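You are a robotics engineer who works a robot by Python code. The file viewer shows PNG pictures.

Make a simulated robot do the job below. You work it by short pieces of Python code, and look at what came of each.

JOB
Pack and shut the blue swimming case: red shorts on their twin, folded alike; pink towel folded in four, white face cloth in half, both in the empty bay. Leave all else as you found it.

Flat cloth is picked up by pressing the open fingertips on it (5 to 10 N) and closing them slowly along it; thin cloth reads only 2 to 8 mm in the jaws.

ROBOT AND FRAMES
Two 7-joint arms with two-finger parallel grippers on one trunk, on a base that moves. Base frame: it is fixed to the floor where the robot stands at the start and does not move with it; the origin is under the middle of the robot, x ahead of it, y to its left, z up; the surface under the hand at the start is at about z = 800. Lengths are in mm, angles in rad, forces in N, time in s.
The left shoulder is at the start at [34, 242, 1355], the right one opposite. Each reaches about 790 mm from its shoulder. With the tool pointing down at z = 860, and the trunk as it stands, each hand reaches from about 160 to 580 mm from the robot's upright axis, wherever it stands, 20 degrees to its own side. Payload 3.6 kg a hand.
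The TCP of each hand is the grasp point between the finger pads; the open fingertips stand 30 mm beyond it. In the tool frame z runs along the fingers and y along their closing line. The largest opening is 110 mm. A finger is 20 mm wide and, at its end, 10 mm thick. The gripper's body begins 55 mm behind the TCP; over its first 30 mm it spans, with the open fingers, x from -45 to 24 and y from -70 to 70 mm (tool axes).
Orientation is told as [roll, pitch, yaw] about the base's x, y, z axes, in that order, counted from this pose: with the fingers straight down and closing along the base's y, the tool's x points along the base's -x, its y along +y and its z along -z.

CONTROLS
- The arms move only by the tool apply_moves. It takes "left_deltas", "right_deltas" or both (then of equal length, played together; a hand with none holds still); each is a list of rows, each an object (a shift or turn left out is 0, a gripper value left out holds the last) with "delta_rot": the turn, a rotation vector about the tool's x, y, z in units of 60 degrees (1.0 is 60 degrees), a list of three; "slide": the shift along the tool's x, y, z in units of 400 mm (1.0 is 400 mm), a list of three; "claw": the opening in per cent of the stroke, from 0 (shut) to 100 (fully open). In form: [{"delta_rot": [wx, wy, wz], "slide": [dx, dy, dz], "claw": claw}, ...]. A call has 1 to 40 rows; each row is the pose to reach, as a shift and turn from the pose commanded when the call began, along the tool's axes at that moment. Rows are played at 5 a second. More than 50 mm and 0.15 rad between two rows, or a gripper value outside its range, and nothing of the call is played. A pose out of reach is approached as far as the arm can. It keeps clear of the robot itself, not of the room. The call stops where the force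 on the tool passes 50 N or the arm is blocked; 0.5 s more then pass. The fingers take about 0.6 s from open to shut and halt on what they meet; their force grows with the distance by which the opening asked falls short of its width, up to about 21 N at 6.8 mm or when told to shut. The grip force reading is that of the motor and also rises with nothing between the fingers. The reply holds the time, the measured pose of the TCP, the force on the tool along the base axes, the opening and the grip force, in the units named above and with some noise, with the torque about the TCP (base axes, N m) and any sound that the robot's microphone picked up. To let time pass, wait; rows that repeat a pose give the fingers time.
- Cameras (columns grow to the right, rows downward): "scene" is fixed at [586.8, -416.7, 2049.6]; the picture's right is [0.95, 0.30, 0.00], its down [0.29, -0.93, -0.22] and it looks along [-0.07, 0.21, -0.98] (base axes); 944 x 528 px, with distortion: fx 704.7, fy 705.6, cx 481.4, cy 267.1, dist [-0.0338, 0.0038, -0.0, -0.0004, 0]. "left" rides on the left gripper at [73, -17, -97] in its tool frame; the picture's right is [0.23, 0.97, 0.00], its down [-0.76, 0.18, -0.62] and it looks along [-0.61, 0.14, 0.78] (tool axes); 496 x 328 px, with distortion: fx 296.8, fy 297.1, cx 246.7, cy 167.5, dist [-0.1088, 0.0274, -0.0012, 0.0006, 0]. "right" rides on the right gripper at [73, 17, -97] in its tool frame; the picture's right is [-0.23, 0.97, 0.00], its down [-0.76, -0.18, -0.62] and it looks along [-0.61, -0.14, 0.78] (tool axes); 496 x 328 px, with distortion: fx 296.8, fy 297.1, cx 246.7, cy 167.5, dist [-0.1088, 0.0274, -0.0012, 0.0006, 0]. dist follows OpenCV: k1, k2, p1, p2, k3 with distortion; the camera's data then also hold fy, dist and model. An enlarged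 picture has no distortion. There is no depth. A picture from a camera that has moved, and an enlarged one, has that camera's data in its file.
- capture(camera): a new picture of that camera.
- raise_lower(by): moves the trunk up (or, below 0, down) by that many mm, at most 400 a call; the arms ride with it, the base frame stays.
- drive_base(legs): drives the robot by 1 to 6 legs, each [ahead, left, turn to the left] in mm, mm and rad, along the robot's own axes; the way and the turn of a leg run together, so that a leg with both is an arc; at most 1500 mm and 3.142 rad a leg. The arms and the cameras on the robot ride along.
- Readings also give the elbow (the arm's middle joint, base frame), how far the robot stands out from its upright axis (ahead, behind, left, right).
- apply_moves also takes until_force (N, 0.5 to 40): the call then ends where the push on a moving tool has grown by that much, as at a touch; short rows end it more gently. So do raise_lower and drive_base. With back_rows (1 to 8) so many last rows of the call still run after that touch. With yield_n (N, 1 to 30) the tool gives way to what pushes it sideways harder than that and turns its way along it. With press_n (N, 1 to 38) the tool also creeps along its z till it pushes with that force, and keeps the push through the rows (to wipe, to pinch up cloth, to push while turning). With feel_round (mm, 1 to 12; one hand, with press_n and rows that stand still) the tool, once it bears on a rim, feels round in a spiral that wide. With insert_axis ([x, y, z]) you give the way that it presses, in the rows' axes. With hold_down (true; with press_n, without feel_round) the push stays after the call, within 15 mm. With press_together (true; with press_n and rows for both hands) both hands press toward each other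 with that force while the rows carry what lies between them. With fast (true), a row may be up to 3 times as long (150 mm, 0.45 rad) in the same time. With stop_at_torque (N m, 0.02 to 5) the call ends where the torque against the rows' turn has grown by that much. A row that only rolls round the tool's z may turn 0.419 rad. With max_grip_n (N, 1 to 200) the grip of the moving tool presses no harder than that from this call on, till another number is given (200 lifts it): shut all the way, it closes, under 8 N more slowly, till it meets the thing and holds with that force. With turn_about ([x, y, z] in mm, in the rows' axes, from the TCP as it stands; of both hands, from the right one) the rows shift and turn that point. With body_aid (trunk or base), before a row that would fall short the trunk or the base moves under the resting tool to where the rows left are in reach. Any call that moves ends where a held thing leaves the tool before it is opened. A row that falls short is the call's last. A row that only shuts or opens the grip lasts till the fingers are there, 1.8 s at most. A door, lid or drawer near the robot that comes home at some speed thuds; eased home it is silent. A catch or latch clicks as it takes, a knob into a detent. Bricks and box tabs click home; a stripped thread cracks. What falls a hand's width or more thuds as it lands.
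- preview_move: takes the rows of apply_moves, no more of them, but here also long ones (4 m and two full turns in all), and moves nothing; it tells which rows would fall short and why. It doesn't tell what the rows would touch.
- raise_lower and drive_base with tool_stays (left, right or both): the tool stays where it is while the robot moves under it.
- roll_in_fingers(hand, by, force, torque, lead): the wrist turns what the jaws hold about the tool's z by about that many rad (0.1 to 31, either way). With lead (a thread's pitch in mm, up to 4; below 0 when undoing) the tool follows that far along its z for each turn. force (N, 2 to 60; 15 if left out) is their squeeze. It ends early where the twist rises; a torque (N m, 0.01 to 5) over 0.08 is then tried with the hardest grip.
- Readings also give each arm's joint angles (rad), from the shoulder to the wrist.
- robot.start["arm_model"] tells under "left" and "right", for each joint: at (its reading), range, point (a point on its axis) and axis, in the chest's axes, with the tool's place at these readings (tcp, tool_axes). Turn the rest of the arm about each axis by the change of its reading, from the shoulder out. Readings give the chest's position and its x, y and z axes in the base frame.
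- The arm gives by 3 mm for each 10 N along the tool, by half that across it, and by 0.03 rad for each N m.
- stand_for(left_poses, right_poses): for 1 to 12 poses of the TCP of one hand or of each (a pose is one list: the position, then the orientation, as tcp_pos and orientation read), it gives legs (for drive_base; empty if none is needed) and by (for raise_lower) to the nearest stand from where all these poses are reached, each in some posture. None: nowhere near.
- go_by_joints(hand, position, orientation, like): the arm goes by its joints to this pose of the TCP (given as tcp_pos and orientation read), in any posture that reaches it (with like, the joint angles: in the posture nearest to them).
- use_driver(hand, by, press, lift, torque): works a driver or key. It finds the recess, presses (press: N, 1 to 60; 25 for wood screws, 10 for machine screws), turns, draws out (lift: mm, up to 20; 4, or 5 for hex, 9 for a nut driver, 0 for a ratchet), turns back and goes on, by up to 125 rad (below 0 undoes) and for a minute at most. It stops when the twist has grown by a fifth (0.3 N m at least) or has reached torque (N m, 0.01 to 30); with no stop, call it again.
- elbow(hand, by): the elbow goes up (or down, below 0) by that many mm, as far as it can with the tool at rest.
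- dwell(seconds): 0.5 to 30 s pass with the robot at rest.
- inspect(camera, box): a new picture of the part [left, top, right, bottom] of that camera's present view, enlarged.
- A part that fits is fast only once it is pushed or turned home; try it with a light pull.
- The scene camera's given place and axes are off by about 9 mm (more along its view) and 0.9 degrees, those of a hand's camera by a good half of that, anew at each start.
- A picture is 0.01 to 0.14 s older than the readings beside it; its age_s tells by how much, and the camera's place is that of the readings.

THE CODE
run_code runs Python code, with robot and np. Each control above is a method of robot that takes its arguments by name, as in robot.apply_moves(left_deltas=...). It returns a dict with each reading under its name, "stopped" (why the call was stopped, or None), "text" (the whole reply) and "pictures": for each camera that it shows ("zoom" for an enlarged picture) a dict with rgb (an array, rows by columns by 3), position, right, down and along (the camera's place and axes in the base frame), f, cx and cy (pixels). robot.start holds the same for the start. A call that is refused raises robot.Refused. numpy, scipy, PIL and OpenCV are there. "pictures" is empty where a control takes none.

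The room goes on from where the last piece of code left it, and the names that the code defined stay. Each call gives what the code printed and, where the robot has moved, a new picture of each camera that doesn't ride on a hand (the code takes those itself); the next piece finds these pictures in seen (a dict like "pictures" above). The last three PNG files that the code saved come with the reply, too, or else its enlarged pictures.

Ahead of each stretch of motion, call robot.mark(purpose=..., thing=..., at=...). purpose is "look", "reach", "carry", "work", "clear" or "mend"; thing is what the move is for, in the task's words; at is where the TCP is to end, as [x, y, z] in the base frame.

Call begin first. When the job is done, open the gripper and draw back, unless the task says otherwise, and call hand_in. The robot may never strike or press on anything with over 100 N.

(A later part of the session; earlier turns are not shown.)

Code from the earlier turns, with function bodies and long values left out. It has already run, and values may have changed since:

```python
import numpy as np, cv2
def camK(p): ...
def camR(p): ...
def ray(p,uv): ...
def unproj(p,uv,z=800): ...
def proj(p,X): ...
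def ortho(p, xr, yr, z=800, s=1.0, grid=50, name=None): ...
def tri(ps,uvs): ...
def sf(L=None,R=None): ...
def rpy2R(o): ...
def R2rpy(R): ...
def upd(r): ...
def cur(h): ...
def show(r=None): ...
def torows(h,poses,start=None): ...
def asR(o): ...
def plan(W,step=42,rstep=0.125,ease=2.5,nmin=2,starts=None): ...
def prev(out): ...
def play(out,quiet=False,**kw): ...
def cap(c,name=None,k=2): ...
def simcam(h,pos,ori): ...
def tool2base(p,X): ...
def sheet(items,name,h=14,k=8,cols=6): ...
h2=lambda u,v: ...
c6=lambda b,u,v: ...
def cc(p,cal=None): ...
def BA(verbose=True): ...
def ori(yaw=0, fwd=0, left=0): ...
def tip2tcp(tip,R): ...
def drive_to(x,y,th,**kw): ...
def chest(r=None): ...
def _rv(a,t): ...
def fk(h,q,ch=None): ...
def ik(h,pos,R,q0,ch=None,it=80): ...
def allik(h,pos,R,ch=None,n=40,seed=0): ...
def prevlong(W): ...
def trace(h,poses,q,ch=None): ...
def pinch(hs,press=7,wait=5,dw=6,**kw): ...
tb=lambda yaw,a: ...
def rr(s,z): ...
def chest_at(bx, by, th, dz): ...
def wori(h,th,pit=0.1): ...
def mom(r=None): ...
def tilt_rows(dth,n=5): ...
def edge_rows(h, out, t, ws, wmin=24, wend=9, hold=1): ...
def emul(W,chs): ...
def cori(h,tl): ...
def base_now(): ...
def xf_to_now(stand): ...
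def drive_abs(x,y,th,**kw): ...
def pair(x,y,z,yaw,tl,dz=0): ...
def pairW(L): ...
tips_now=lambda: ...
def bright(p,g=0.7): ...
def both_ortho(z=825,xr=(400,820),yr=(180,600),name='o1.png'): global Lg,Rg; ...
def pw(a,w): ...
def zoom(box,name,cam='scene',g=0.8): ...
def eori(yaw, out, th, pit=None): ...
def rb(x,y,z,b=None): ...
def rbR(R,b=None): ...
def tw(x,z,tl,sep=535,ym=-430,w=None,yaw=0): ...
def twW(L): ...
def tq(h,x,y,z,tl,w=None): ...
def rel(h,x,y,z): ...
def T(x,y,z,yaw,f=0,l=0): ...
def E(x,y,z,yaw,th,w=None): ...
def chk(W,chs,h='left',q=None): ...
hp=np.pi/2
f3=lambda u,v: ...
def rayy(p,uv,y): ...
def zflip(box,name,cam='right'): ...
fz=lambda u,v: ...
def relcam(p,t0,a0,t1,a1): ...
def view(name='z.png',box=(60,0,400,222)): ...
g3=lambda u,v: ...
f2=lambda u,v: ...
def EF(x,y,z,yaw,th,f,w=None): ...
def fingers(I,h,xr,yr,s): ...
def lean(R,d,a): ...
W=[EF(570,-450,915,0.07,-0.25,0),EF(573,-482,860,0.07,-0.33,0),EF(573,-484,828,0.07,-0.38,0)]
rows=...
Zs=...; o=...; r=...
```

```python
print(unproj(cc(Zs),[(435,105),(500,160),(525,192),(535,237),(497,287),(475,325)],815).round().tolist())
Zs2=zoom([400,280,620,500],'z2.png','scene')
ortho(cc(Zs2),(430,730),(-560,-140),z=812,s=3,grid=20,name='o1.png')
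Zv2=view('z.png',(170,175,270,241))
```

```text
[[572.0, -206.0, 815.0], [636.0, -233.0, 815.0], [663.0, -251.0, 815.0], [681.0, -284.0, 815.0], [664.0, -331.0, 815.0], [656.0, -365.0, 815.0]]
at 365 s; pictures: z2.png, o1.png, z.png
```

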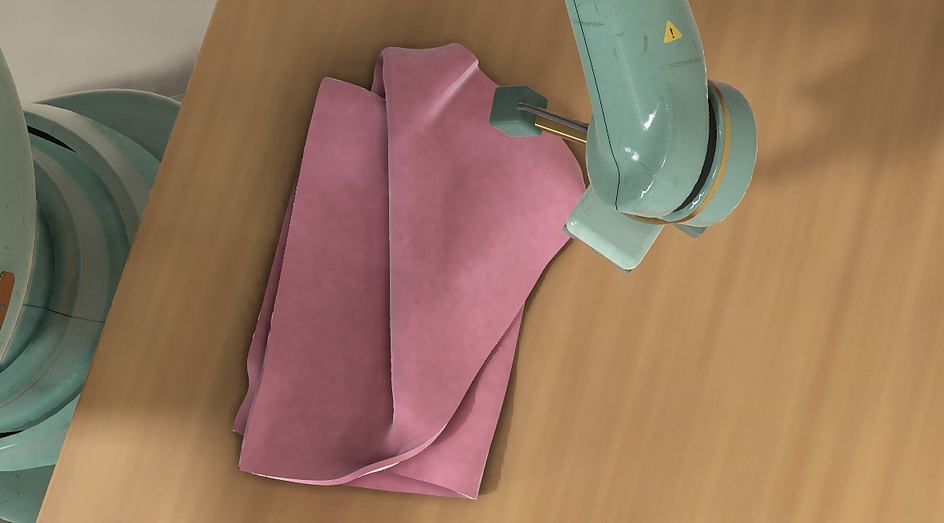

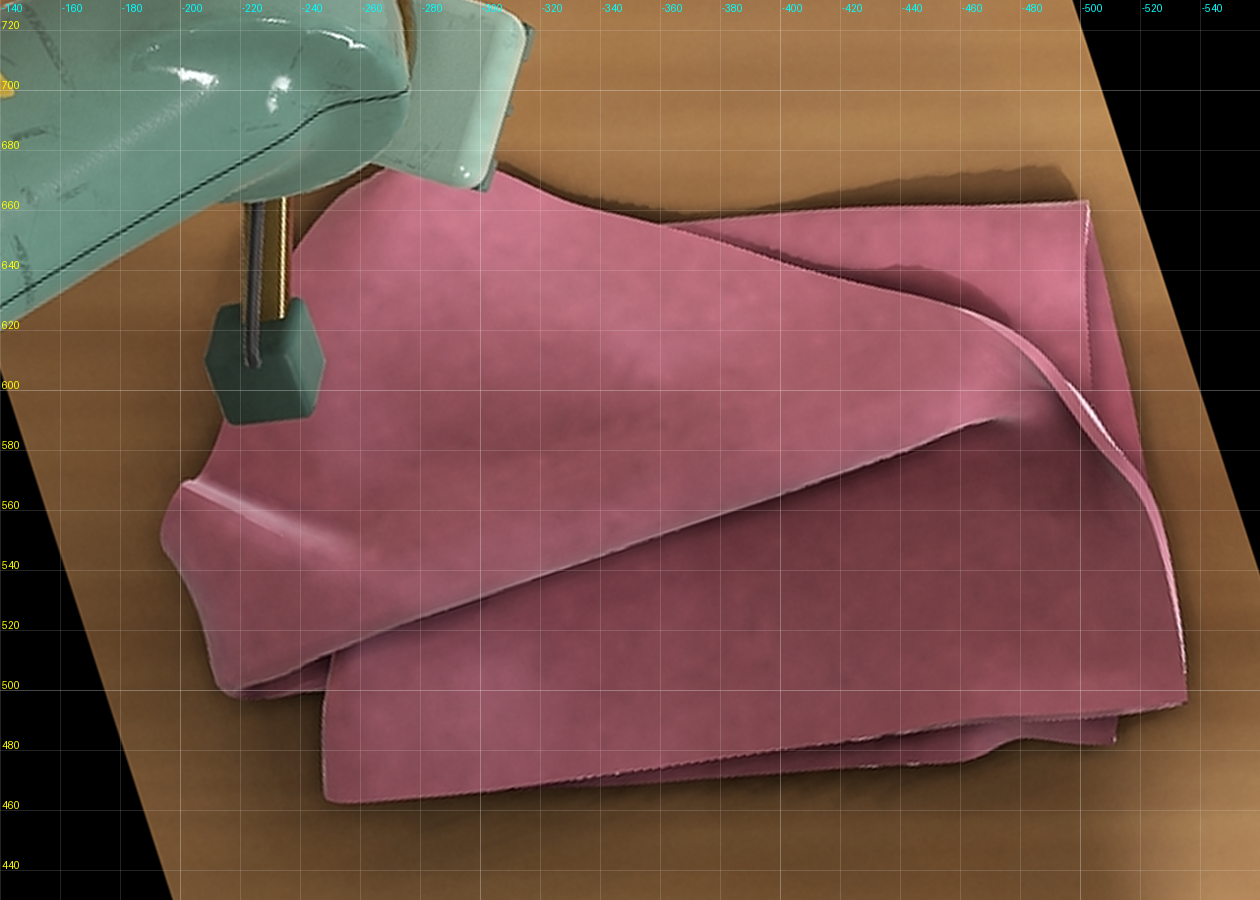

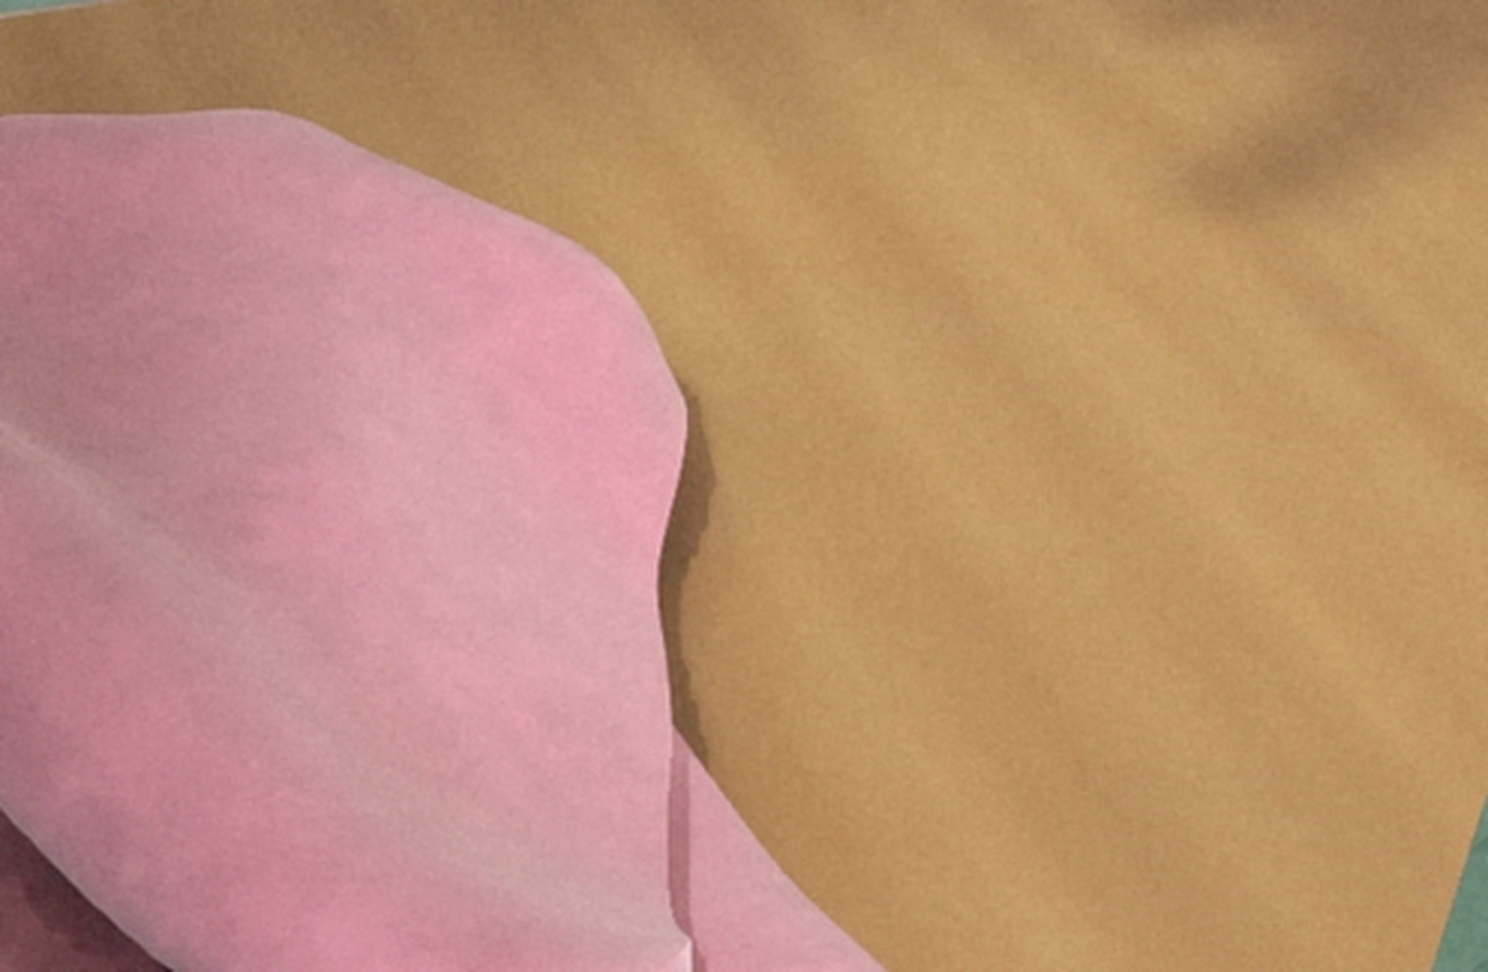

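```python
robot.mark(purpose='mend',thing='pink towel',at=[680,-279,838])
o=plan({'left':[E(679,-279,875,-hp+0.1,0.1,50),E(678,-279,838,-hp,0.12,50)]},step=30,rstep=0.14,ease=2.5)
r=prev(o)
if 'every row' in r['text']:
    play(o); print(tips_now())
    Lg=cap('left','h.png',k=3)
    Zv2=view('z.png',(170,165,290,244))
```

```text
12 rows; every row is in reach
t 367.5 stopped: None base [191.7, -479.9, 0.001] chest [213.1, -481.5, 1306.6]
  left [681.0, -278.6, 868.1] [-0.122, -0.003, -1.574] F [0.4, -0.2, 0.2] open 50.0 grip 0.1 elbow [493.1, -122.1, 1179.1] q [1.19, 0.476, -1.653, 1.154, 1.826, -1.482, -0.431]
  right [522.0, -700.8, 1009.4] [-0.078, -0.257, 1.586] F [0.0, 0.1, 0.2] open 90.1 grip 0.1 elbow [365.9, -998.0, 1234.9] q [1.107, 1.166, -1.415, 2.306, 1.642, -1.419, -0.033]
  > left joints allow a turn about the tool's z of: [2.618, -3.491]
[array([ 677.3, -278.7,  838.3]), array([ 524.2, -693.2,  980.5])]
at 368 s; pictures: scene, h.png, z.png
```

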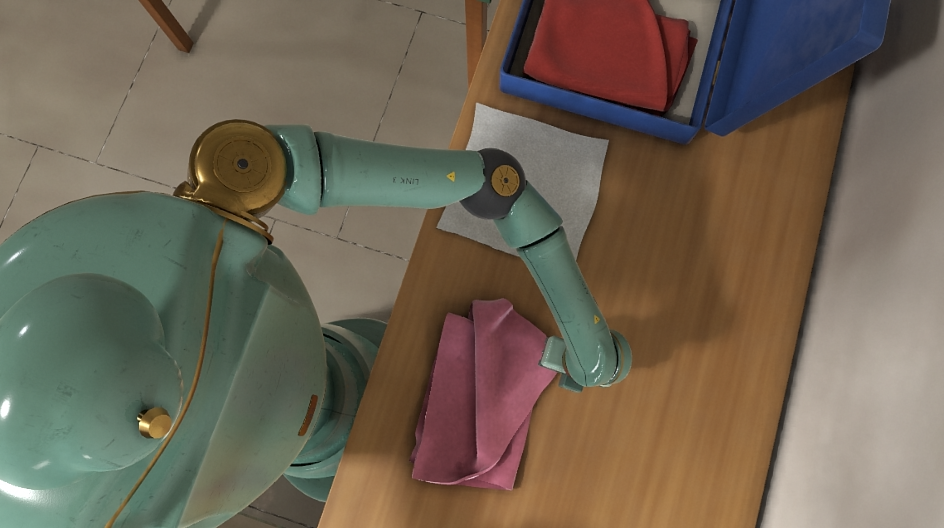

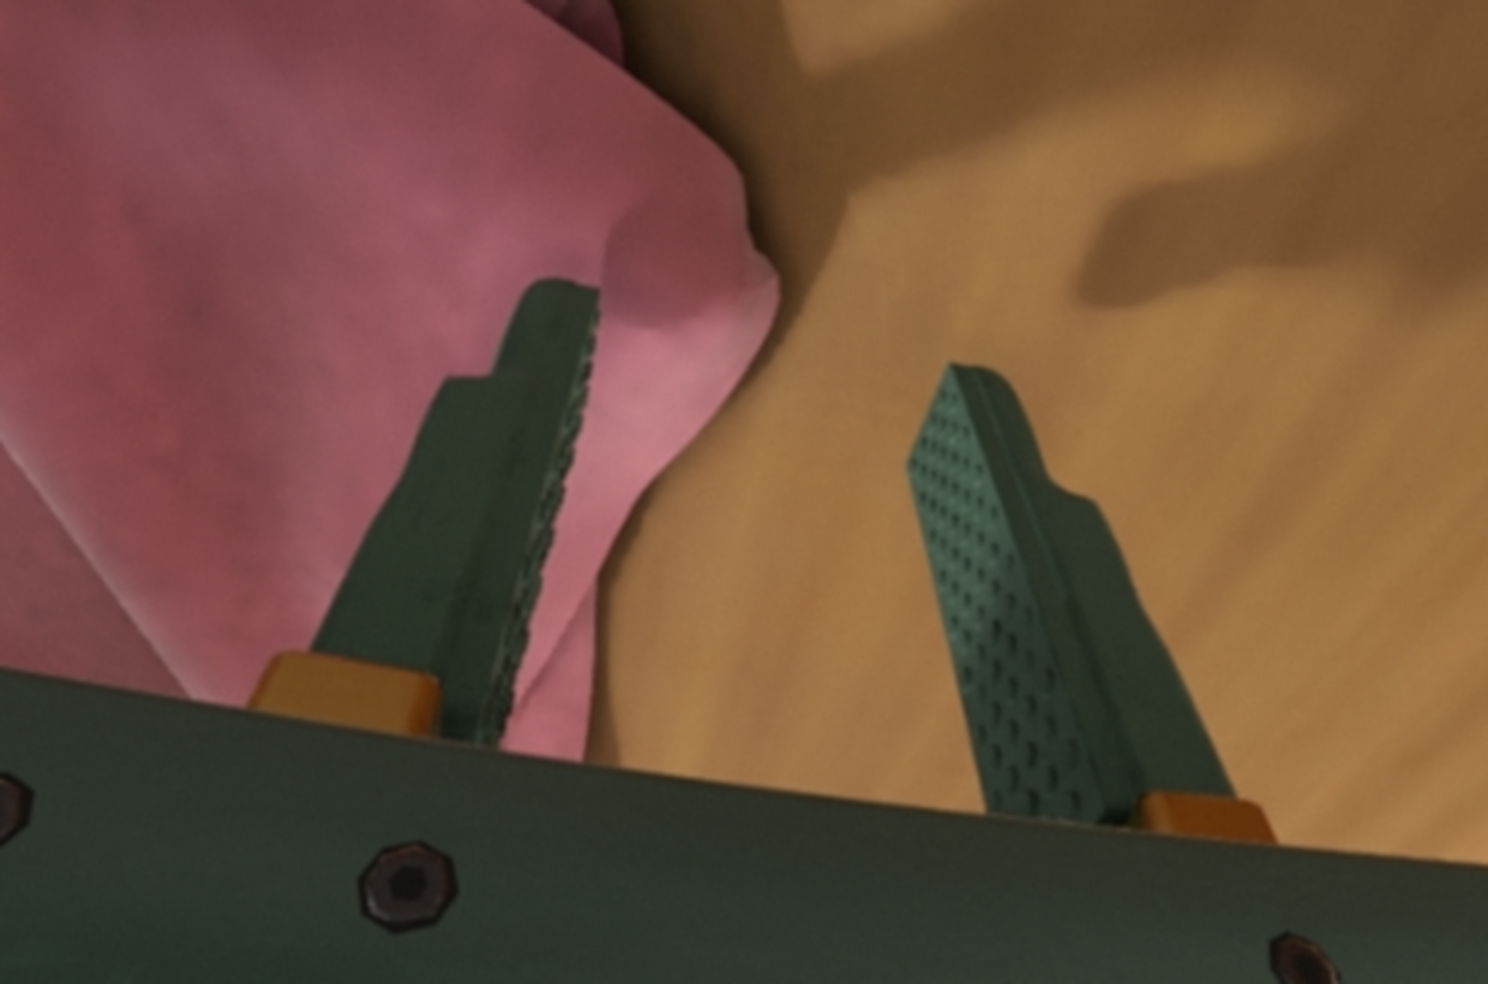

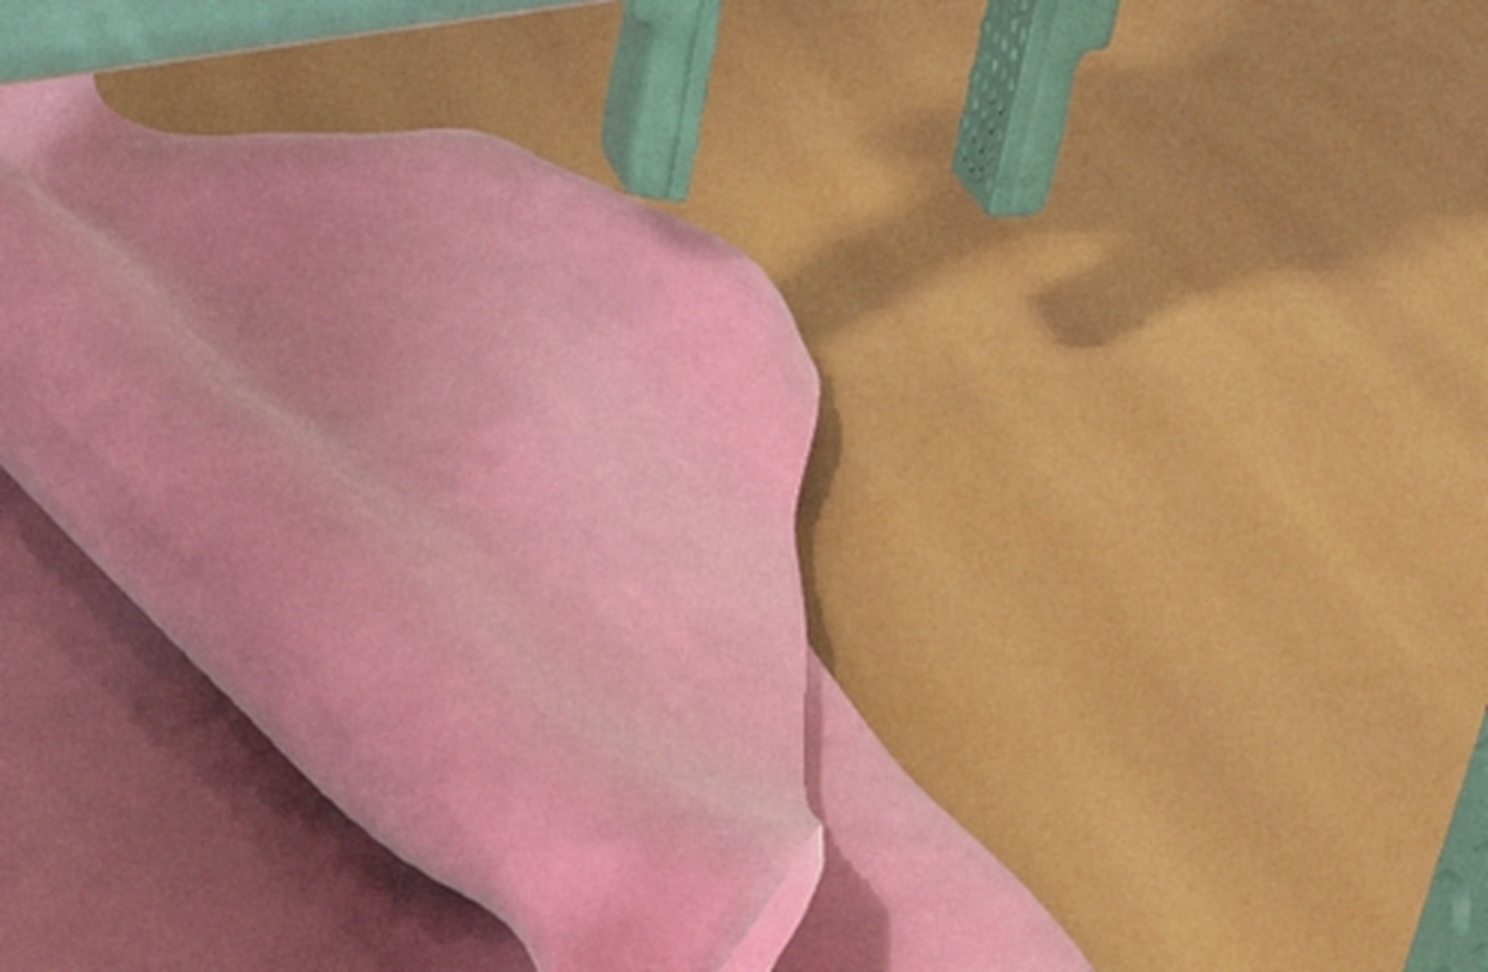

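```python
h3=lambda u,v:(u/3-0.5,v/3-0.5)
print(unproj(cc(Lg),[h3(780,285),h3(742,170),h3(622,45),h3(597,600),h3(660,470)],806).round().tolist())
o=plan({'left':[E(677,-280,812,-hp,0.11,50)]},step=12,ease=1.5)
play(o,quiet=True)
r=upd(robot.apply_moves(left_deltas=[{}]*5,press_n=5)); show(); mom(); print(tips_now())
Lg=cap('left','h.png',k=3)
Zv2=view('z.png',(170,165,290,244))
```

```text
[[676.0, -277.0, 806.0], [666.0, -260.0, 806.0], [643.0, -245.0, 806.0], [654.0, -365.0, 806.0], [663.0, -323.0, 806.0]]
t 370.2 stopped: None base [191.7, -479.9, 0.001] chest [212.9, -481.6, 1306.6]
  left [679.9, -280.5, 833.8] [-0.108, 0.004, -1.574] F [0.3, -0.1, 2.9] open 50.0 grip 0.1 elbow [489.9, -137.0, 1159.7] q [1.126, 0.422, -1.648, 1.049, 1.761, -1.407, -0.496]
  right [521.9, -700.9, 1009.4] [-0.078, -0.257, 1.586] F [-0.1, -0.1, 0.2] open 90.1 grip 0.1 elbow [365.9, -998.0, 1234.9] q [1.105, 1.166, -1.415, 2.306, 1.641, -1.419, -0.033]
  > left joints allow a turn about the tool's z of: [2.443, -3.491]
   moments [0.05, 0.16, -0.01] [0.0, 0.0, 0.01]
[array([ 676.7, -280.4,  804. ]), array([ 524.1, -693.3,  980.5])]
at 370 s; pictures: scene, h.png, z.png
```

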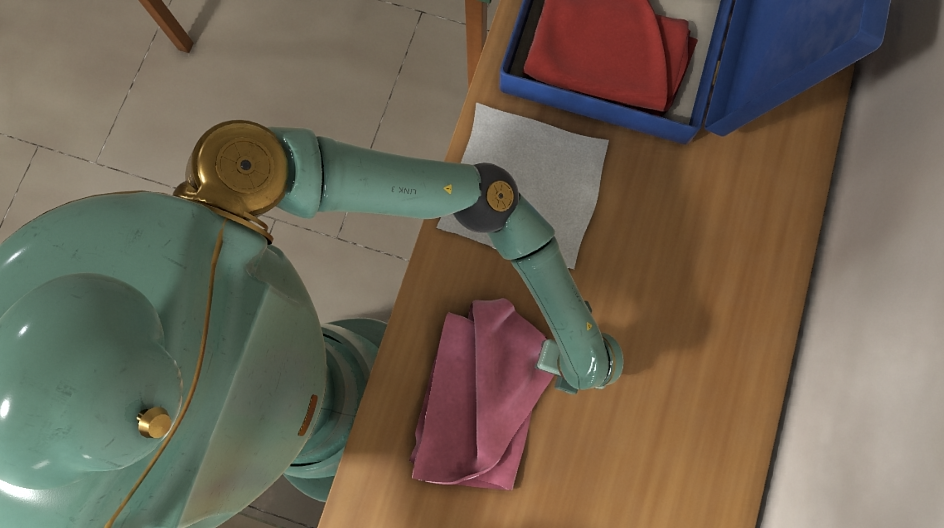

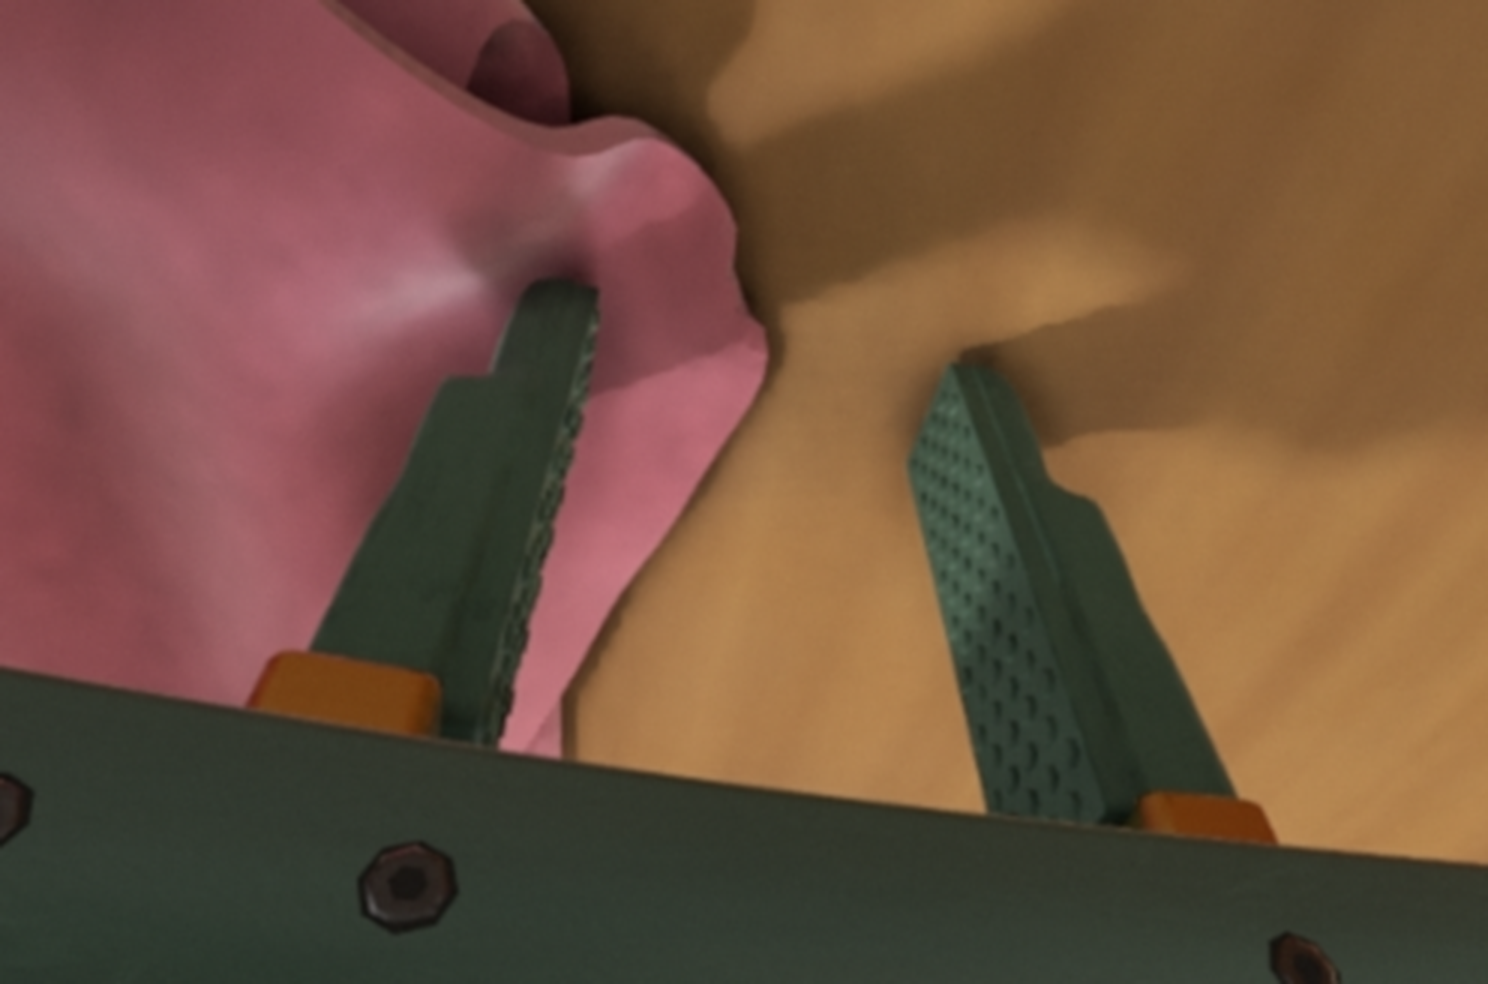

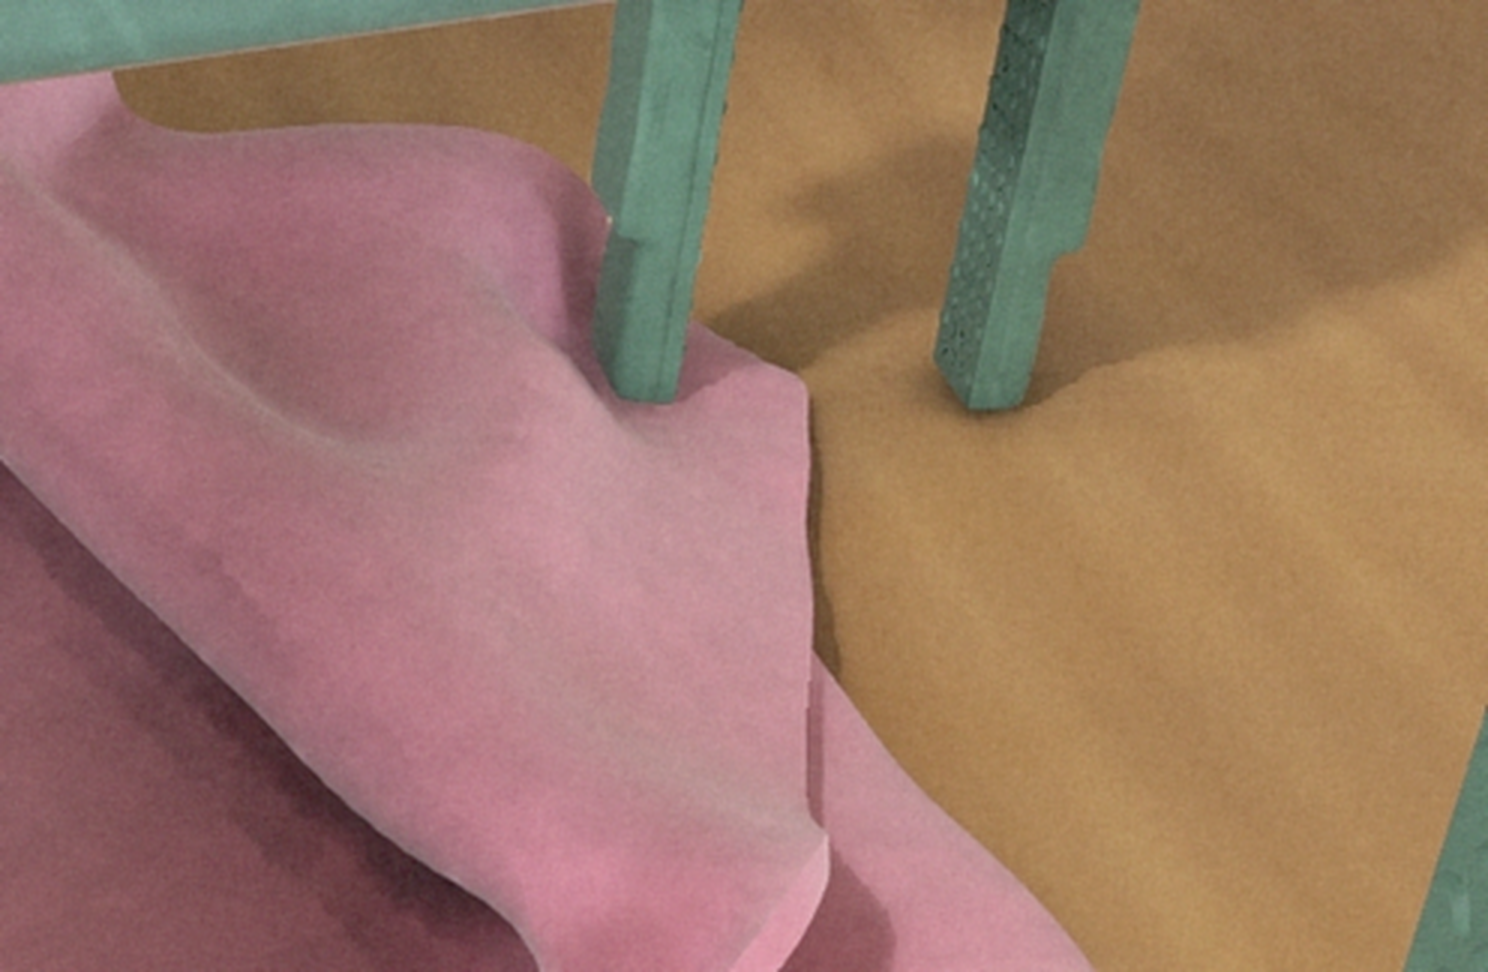

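```python
rows=edge_rows('left',np.array([1.,0,0]),5.5,[44,37,30,24,18,12,6,0,0],wmin=24,wend=8)
r=play({'left':rows},press_n=6); mom(); print(tips_now())
Lg=cap('left','h.png',k=3)
```

```text
t 372.5 stopped: None base [191.7, -479.9, 0.001] chest [212.9, -481.8, 1306.6]
  left [661.1, -281.0, 833.1] [-0.175, 0.0, -1.567] F [2.2, -0.7, 5.6] open 2.5 grip 20.7 elbow [487.0, -133.1, 1158.9] q [1.119, 0.438, -1.649, 1.08, 1.817, -1.463, -0.464]
  right [521.8, -701.1, 1009.3] [-0.078, -0.257, 1.586] F [-0.1, -0.2, 0.0] open 90.1 grip 0.1 elbow [365.9, -998.0, 1234.9] q [1.105, 1.166, -1.415, 2.306, 1.641, -1.419, -0.033]
  > left joints allow a turn about the tool's z of: [2.443, -3.491]
   moments [0.02, 0.07, -0.01] [0.02, 0.0, 0.01]
[array([ 655.9, -281. ,  803.6]), array([ 524. , -693.5,  980.4])]
at 373 s; pictures: scene, h.png
```

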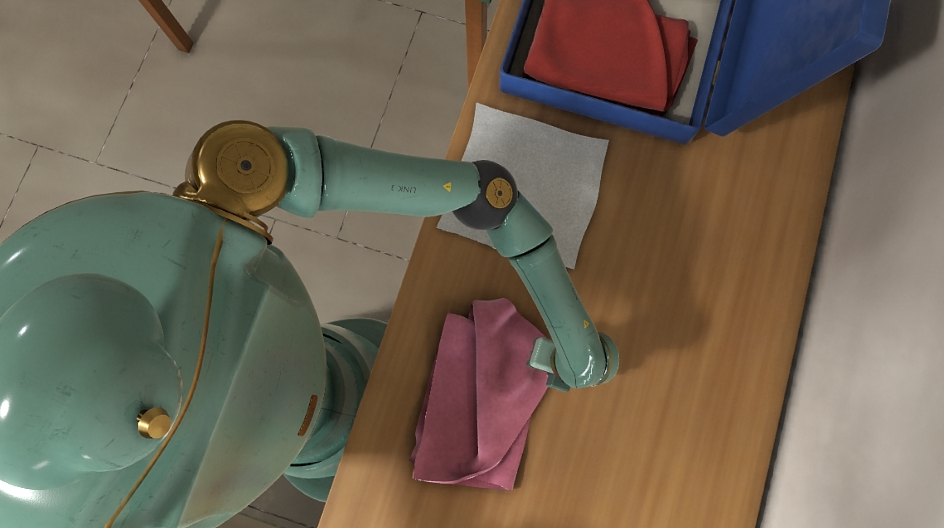

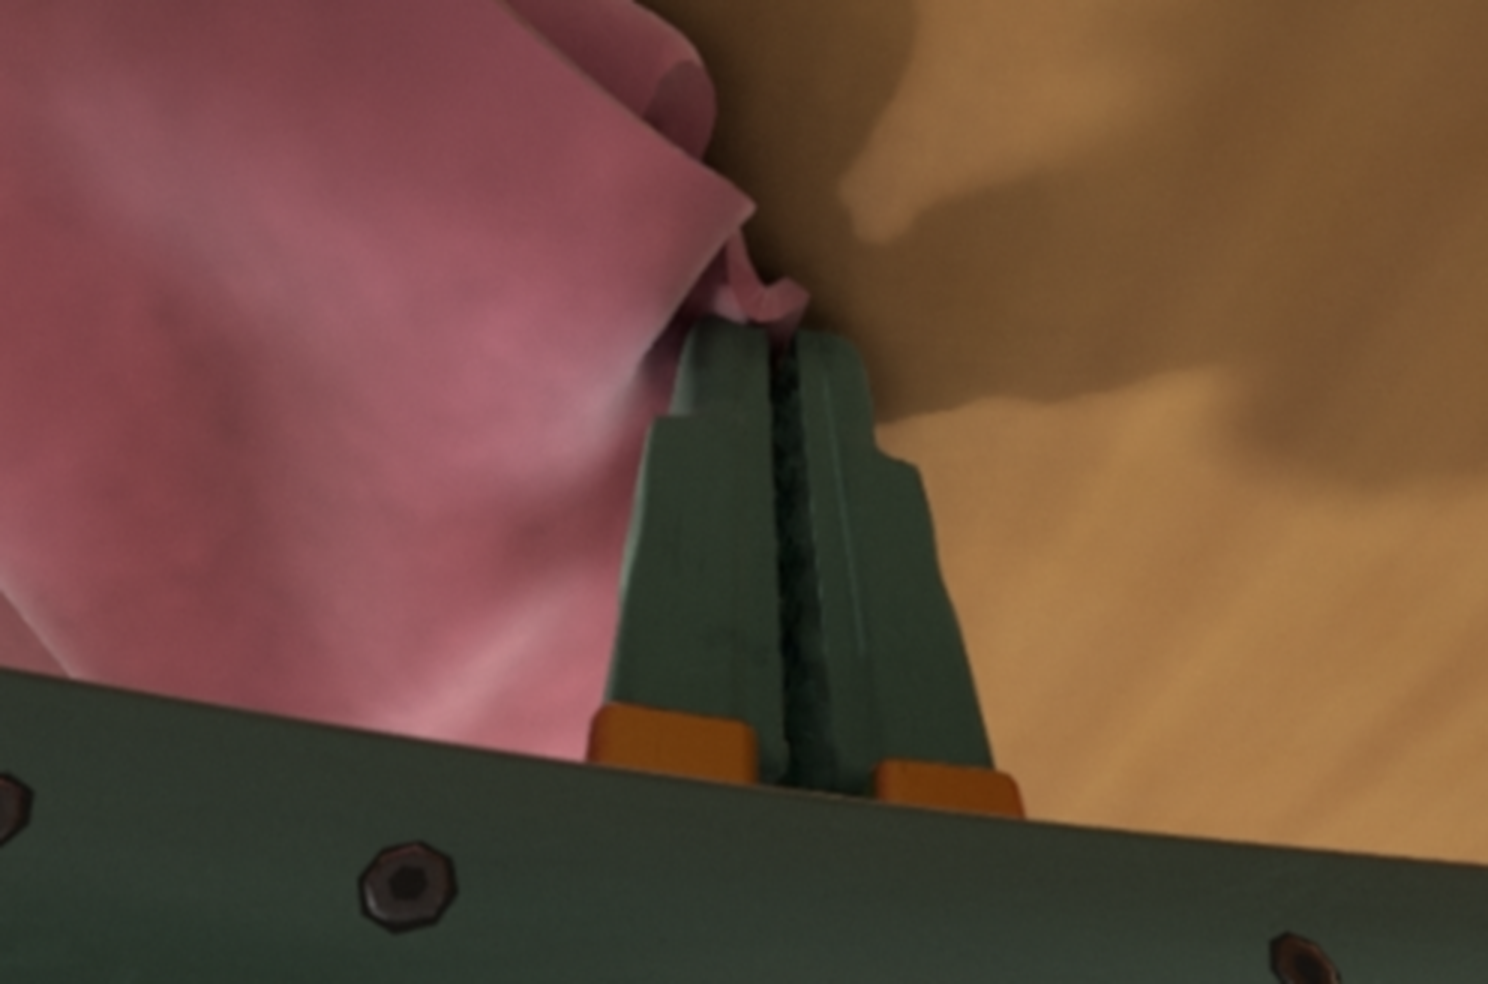

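```python
robot.mark(purpose='mend',thing='pink towel',at=[680,-335,890])
o=plan({'left':[E(662,-290,830,-hp,0.15),E(675,-335,862,-hp+0.15,0.1)]},step=14,ease=2)
r=prev(o)
if 'every row' in r['text']:
    play(o); print(tips_now())
    Lg=cap('left','h.png',k=2)
    Zv=view('z.png',(110,40,400,232))
```

```text
8 rows; every row is in reach
t 374.6 stopped: None base [191.7, -479.9, 0.001] chest [213.1, -481.5, 1306.6]
  left [677.2, -334.2, 890.3] [-0.096, 0.002, -1.426] F [0.5, 0.1, 0.3] open 2.5 grip 20.7 elbow [503.9, -142.1, 1185.1] q [1.223, 0.408, -1.653, 1.232, 1.812, -1.515, -0.126]
  right [522.0, -700.8, 1009.4] [-0.078, -0.257, 1.586] F [-0.1, -0.1, 0.2] open 90.1 grip 0.2 elbow [365.9, -998.0, 1234.9] q [1.107, 1.166, -1.415, 2.306, 1.642, -1.419, -0.033]
  > left joints allow a turn about the tool's z of: [2.793, -3.491]
[array([ 674.3, -334.6,  860.4]), array([ 524.2, -693.2,  980.5])]
at 375 s; pictures: scene, h.png, z.png
```

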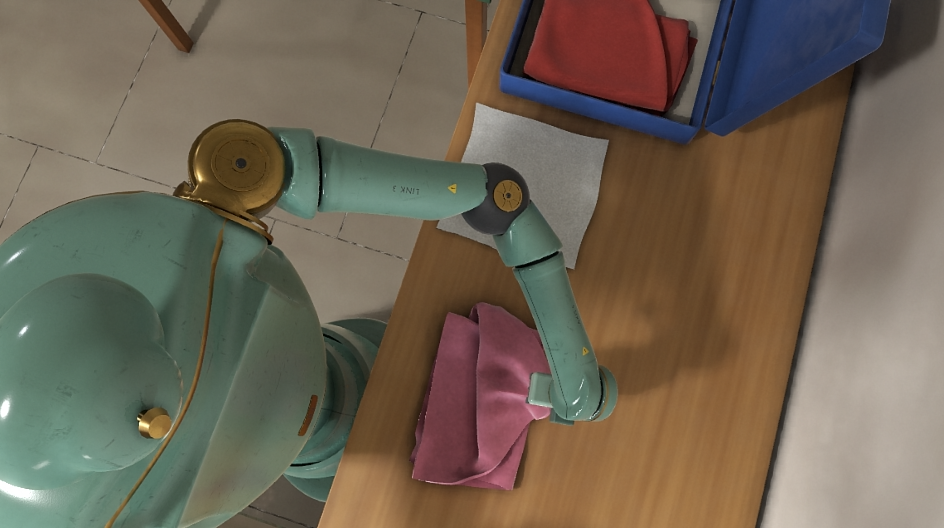

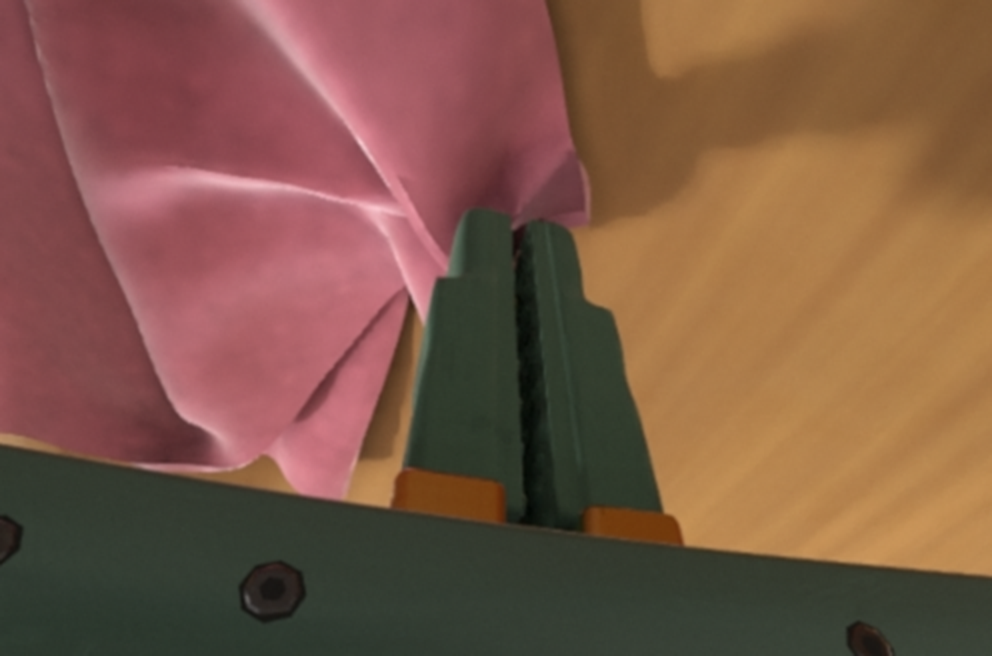

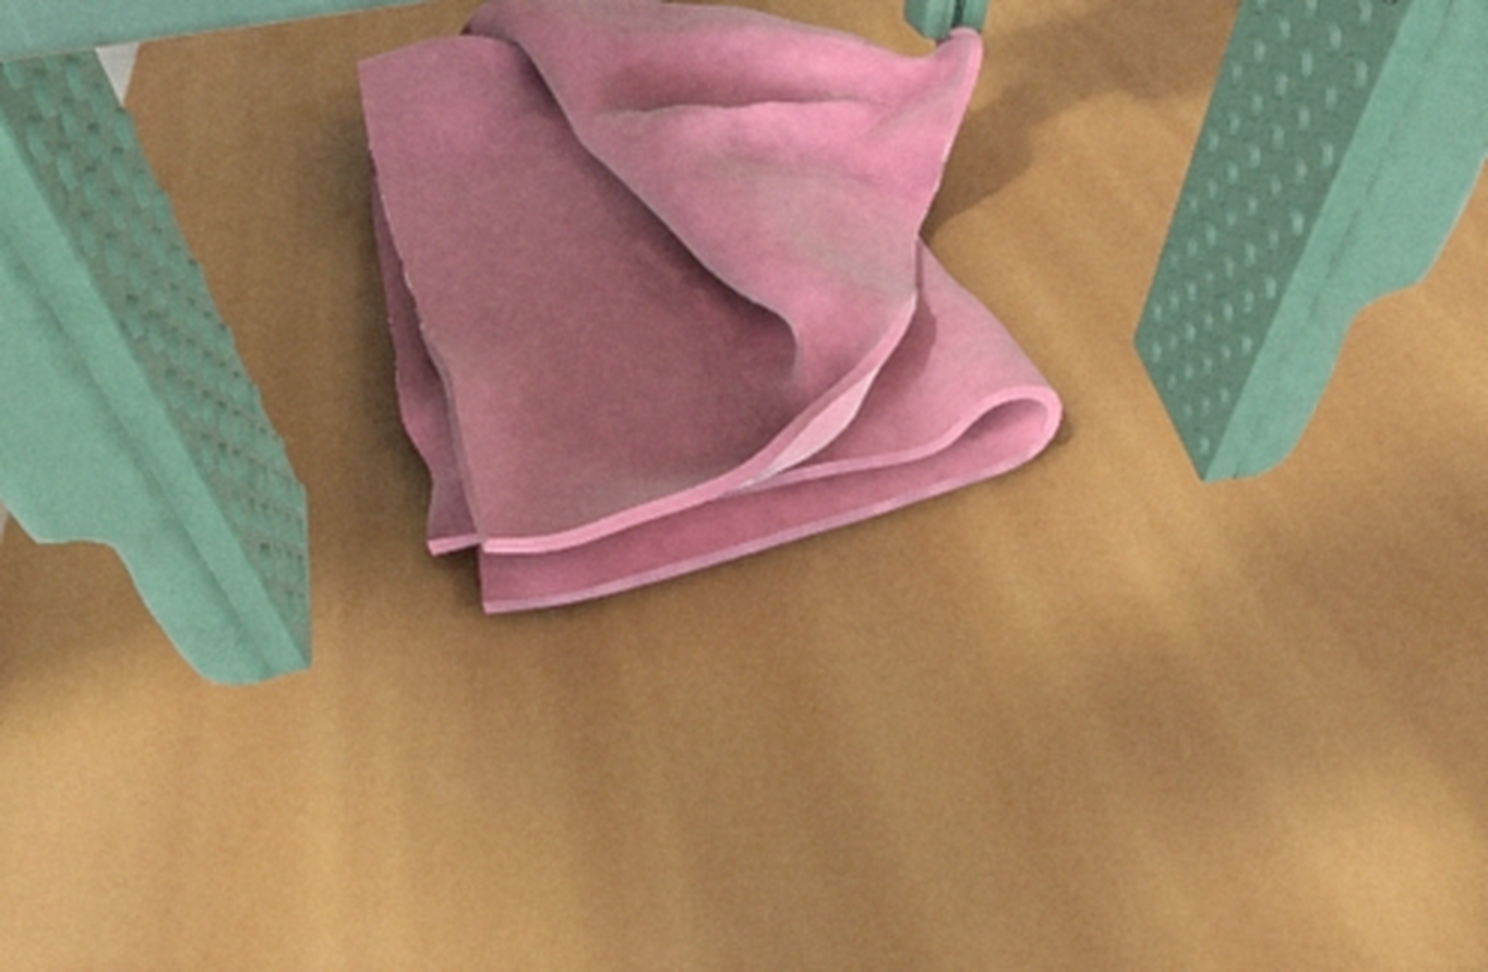

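```python
W=[E(682,-392,895,-hp+0.35,0.05),E(648,-440,935,-hp+0.6,0),E(590,-462,938,-hp+0.9,0)]
robot.mark(purpose='mend',thing='pink towel',at=[508,-505,865])
o=plan({'left':W},step=18,ease=2)
r=prev(o)
if 'every row' in r['text']:
    play(o); print(tips_now())
    Lg=cap('left','h.png',k=2)
    Zv=view('z.png',(110,40,400,232))
```

```text
13 rows; every row is in reach
t 377.6 stopped: None base [191.7, -479.9, 0.001] chest [213.1, -481.6, 1306.7]
  left [590.6, -461.9, 967.1] [-0.007, 0.003, -0.672] F [0.5, -0.1, 0.1] open 2.5 grip 20.8 elbow [534.2, -189.9, 1240.9] q [1.445, 0.246, -1.822, 1.663, 1.815, -1.541, 1.244]
  right [522.0, -700.9, 1009.3] [-0.078, -0.257, 1.586] F [0.0, -0.2, 0.3] open 90.1 grip 0.0 elbow [365.9, -998.0, 1234.9] q [1.105, 1.166, -1.415, 2.306, 1.641, -1.417, -0.033]
  > left joints allow a turn about the tool's z of: [4.363, -2.094]
[array([ 590.4, -462. ,  937.1]), array([ 524.2, -693.3,  980.4])]
at 378 s; pictures: scene, h.png, z.png
```

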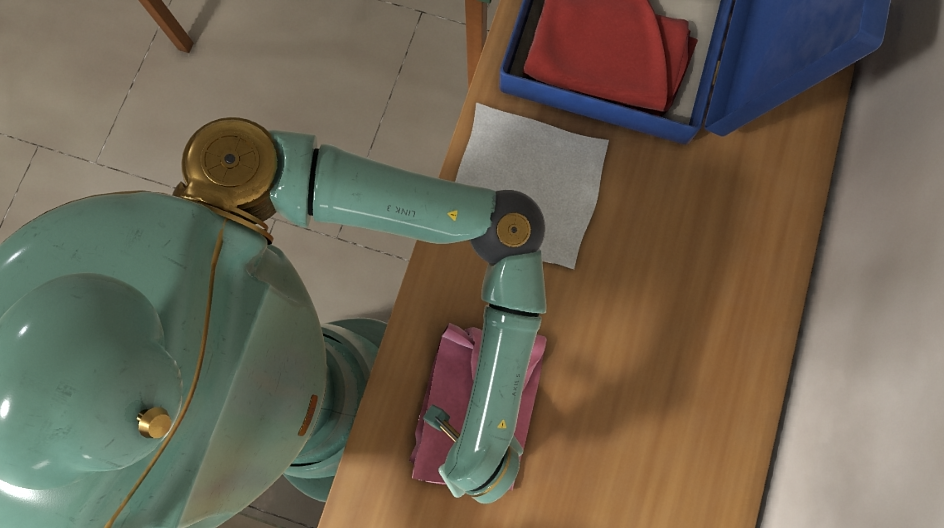

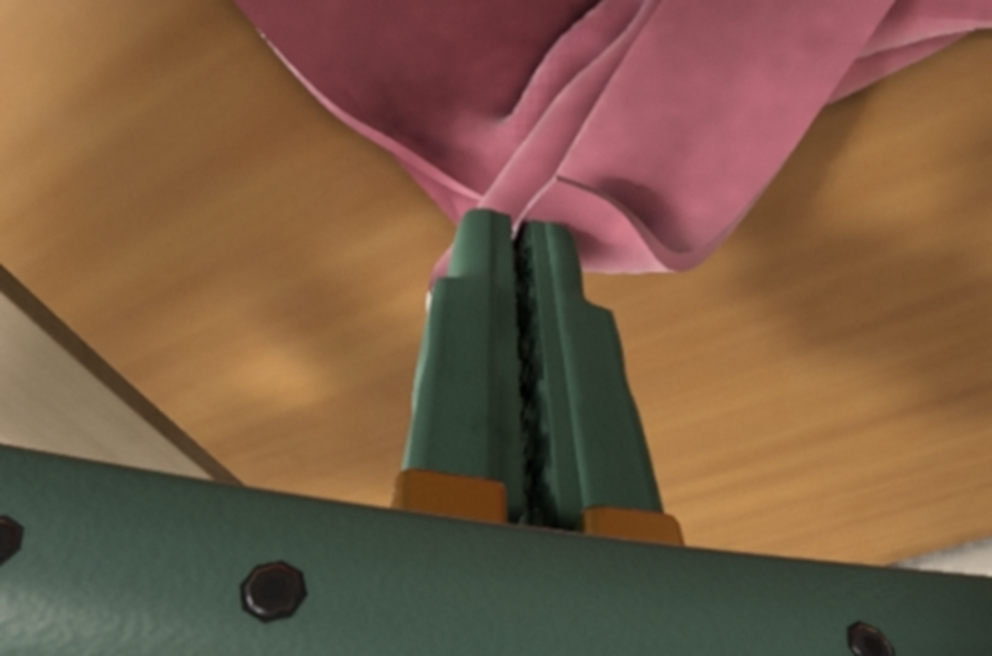

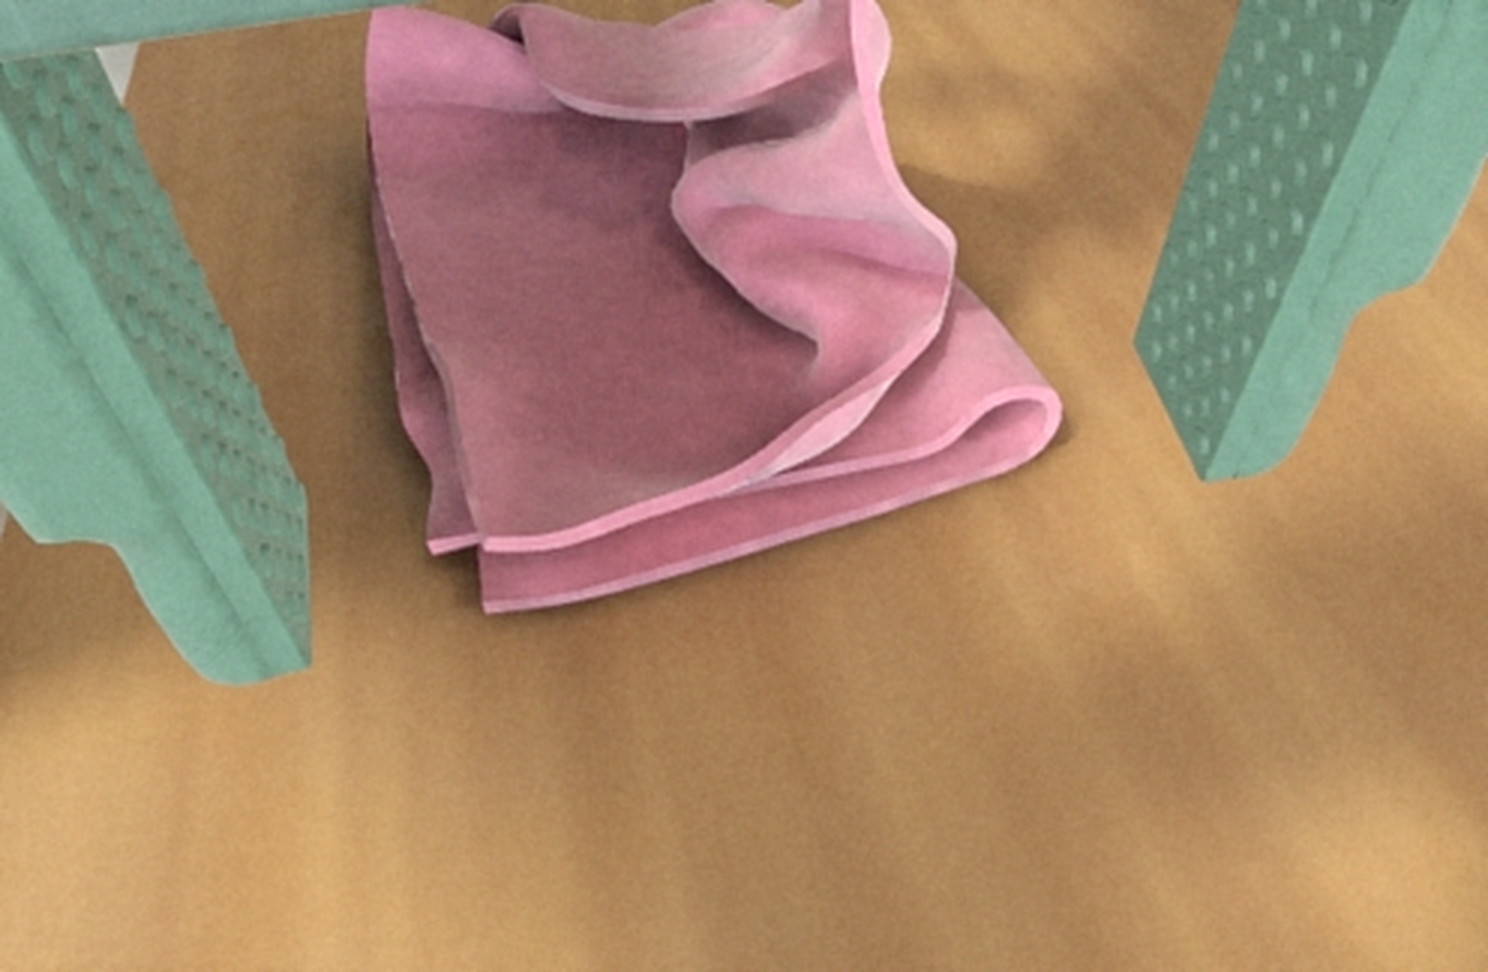

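```python
W=[E(540,-480,905,-hp+1.1,-0.1),E(503,-497,852,-hp+1.25,-0.2)]
o=plan({'left':W},step=16,ease=2)
r=prev(o)
if 'every row' in r['text']:
    play(o); print(tips_now())
    Lg=cap('left','h.png',k=2)
    Zv=view('z.png',(110,40,400,232))
    Zs=zoom([380,280,620,510],'z2.png','scene')
```

```text
10 rows; every row is in reach
t 380.3 stopped: None base [191.7, -479.9, 0.001] chest [213.0, -481.6, 1306.8]
  left [501.0, -502.6, 881.2] [0.204, -0.001, -0.316] F [0.6, 0.0, 0.3] open 2.5 grip 20.7 elbow [523.1, -283.8, 1201.1] q [1.33, -0.063, -2.066, 1.599, 1.676, -1.587, 1.974]
  right [522.0, -700.9, 1009.4] [-0.078, -0.257, 1.586] F [-0.1, -0.1, 0.2] open 90.1 grip 0.1 elbow [365.9, -998.0, 1234.9] q [1.105, 1.166, -1.415, 2.306, 1.641, -1.417, -0.033]
  > left joints allow a turn about the tool's z of: [4.887, -1.047]
[array([ 502.9, -496.8,  851.8]), array([ 524.2, -693.3,  980.5])]
at 380 s; pictures: scene, h.png, z.png, z2.png
```

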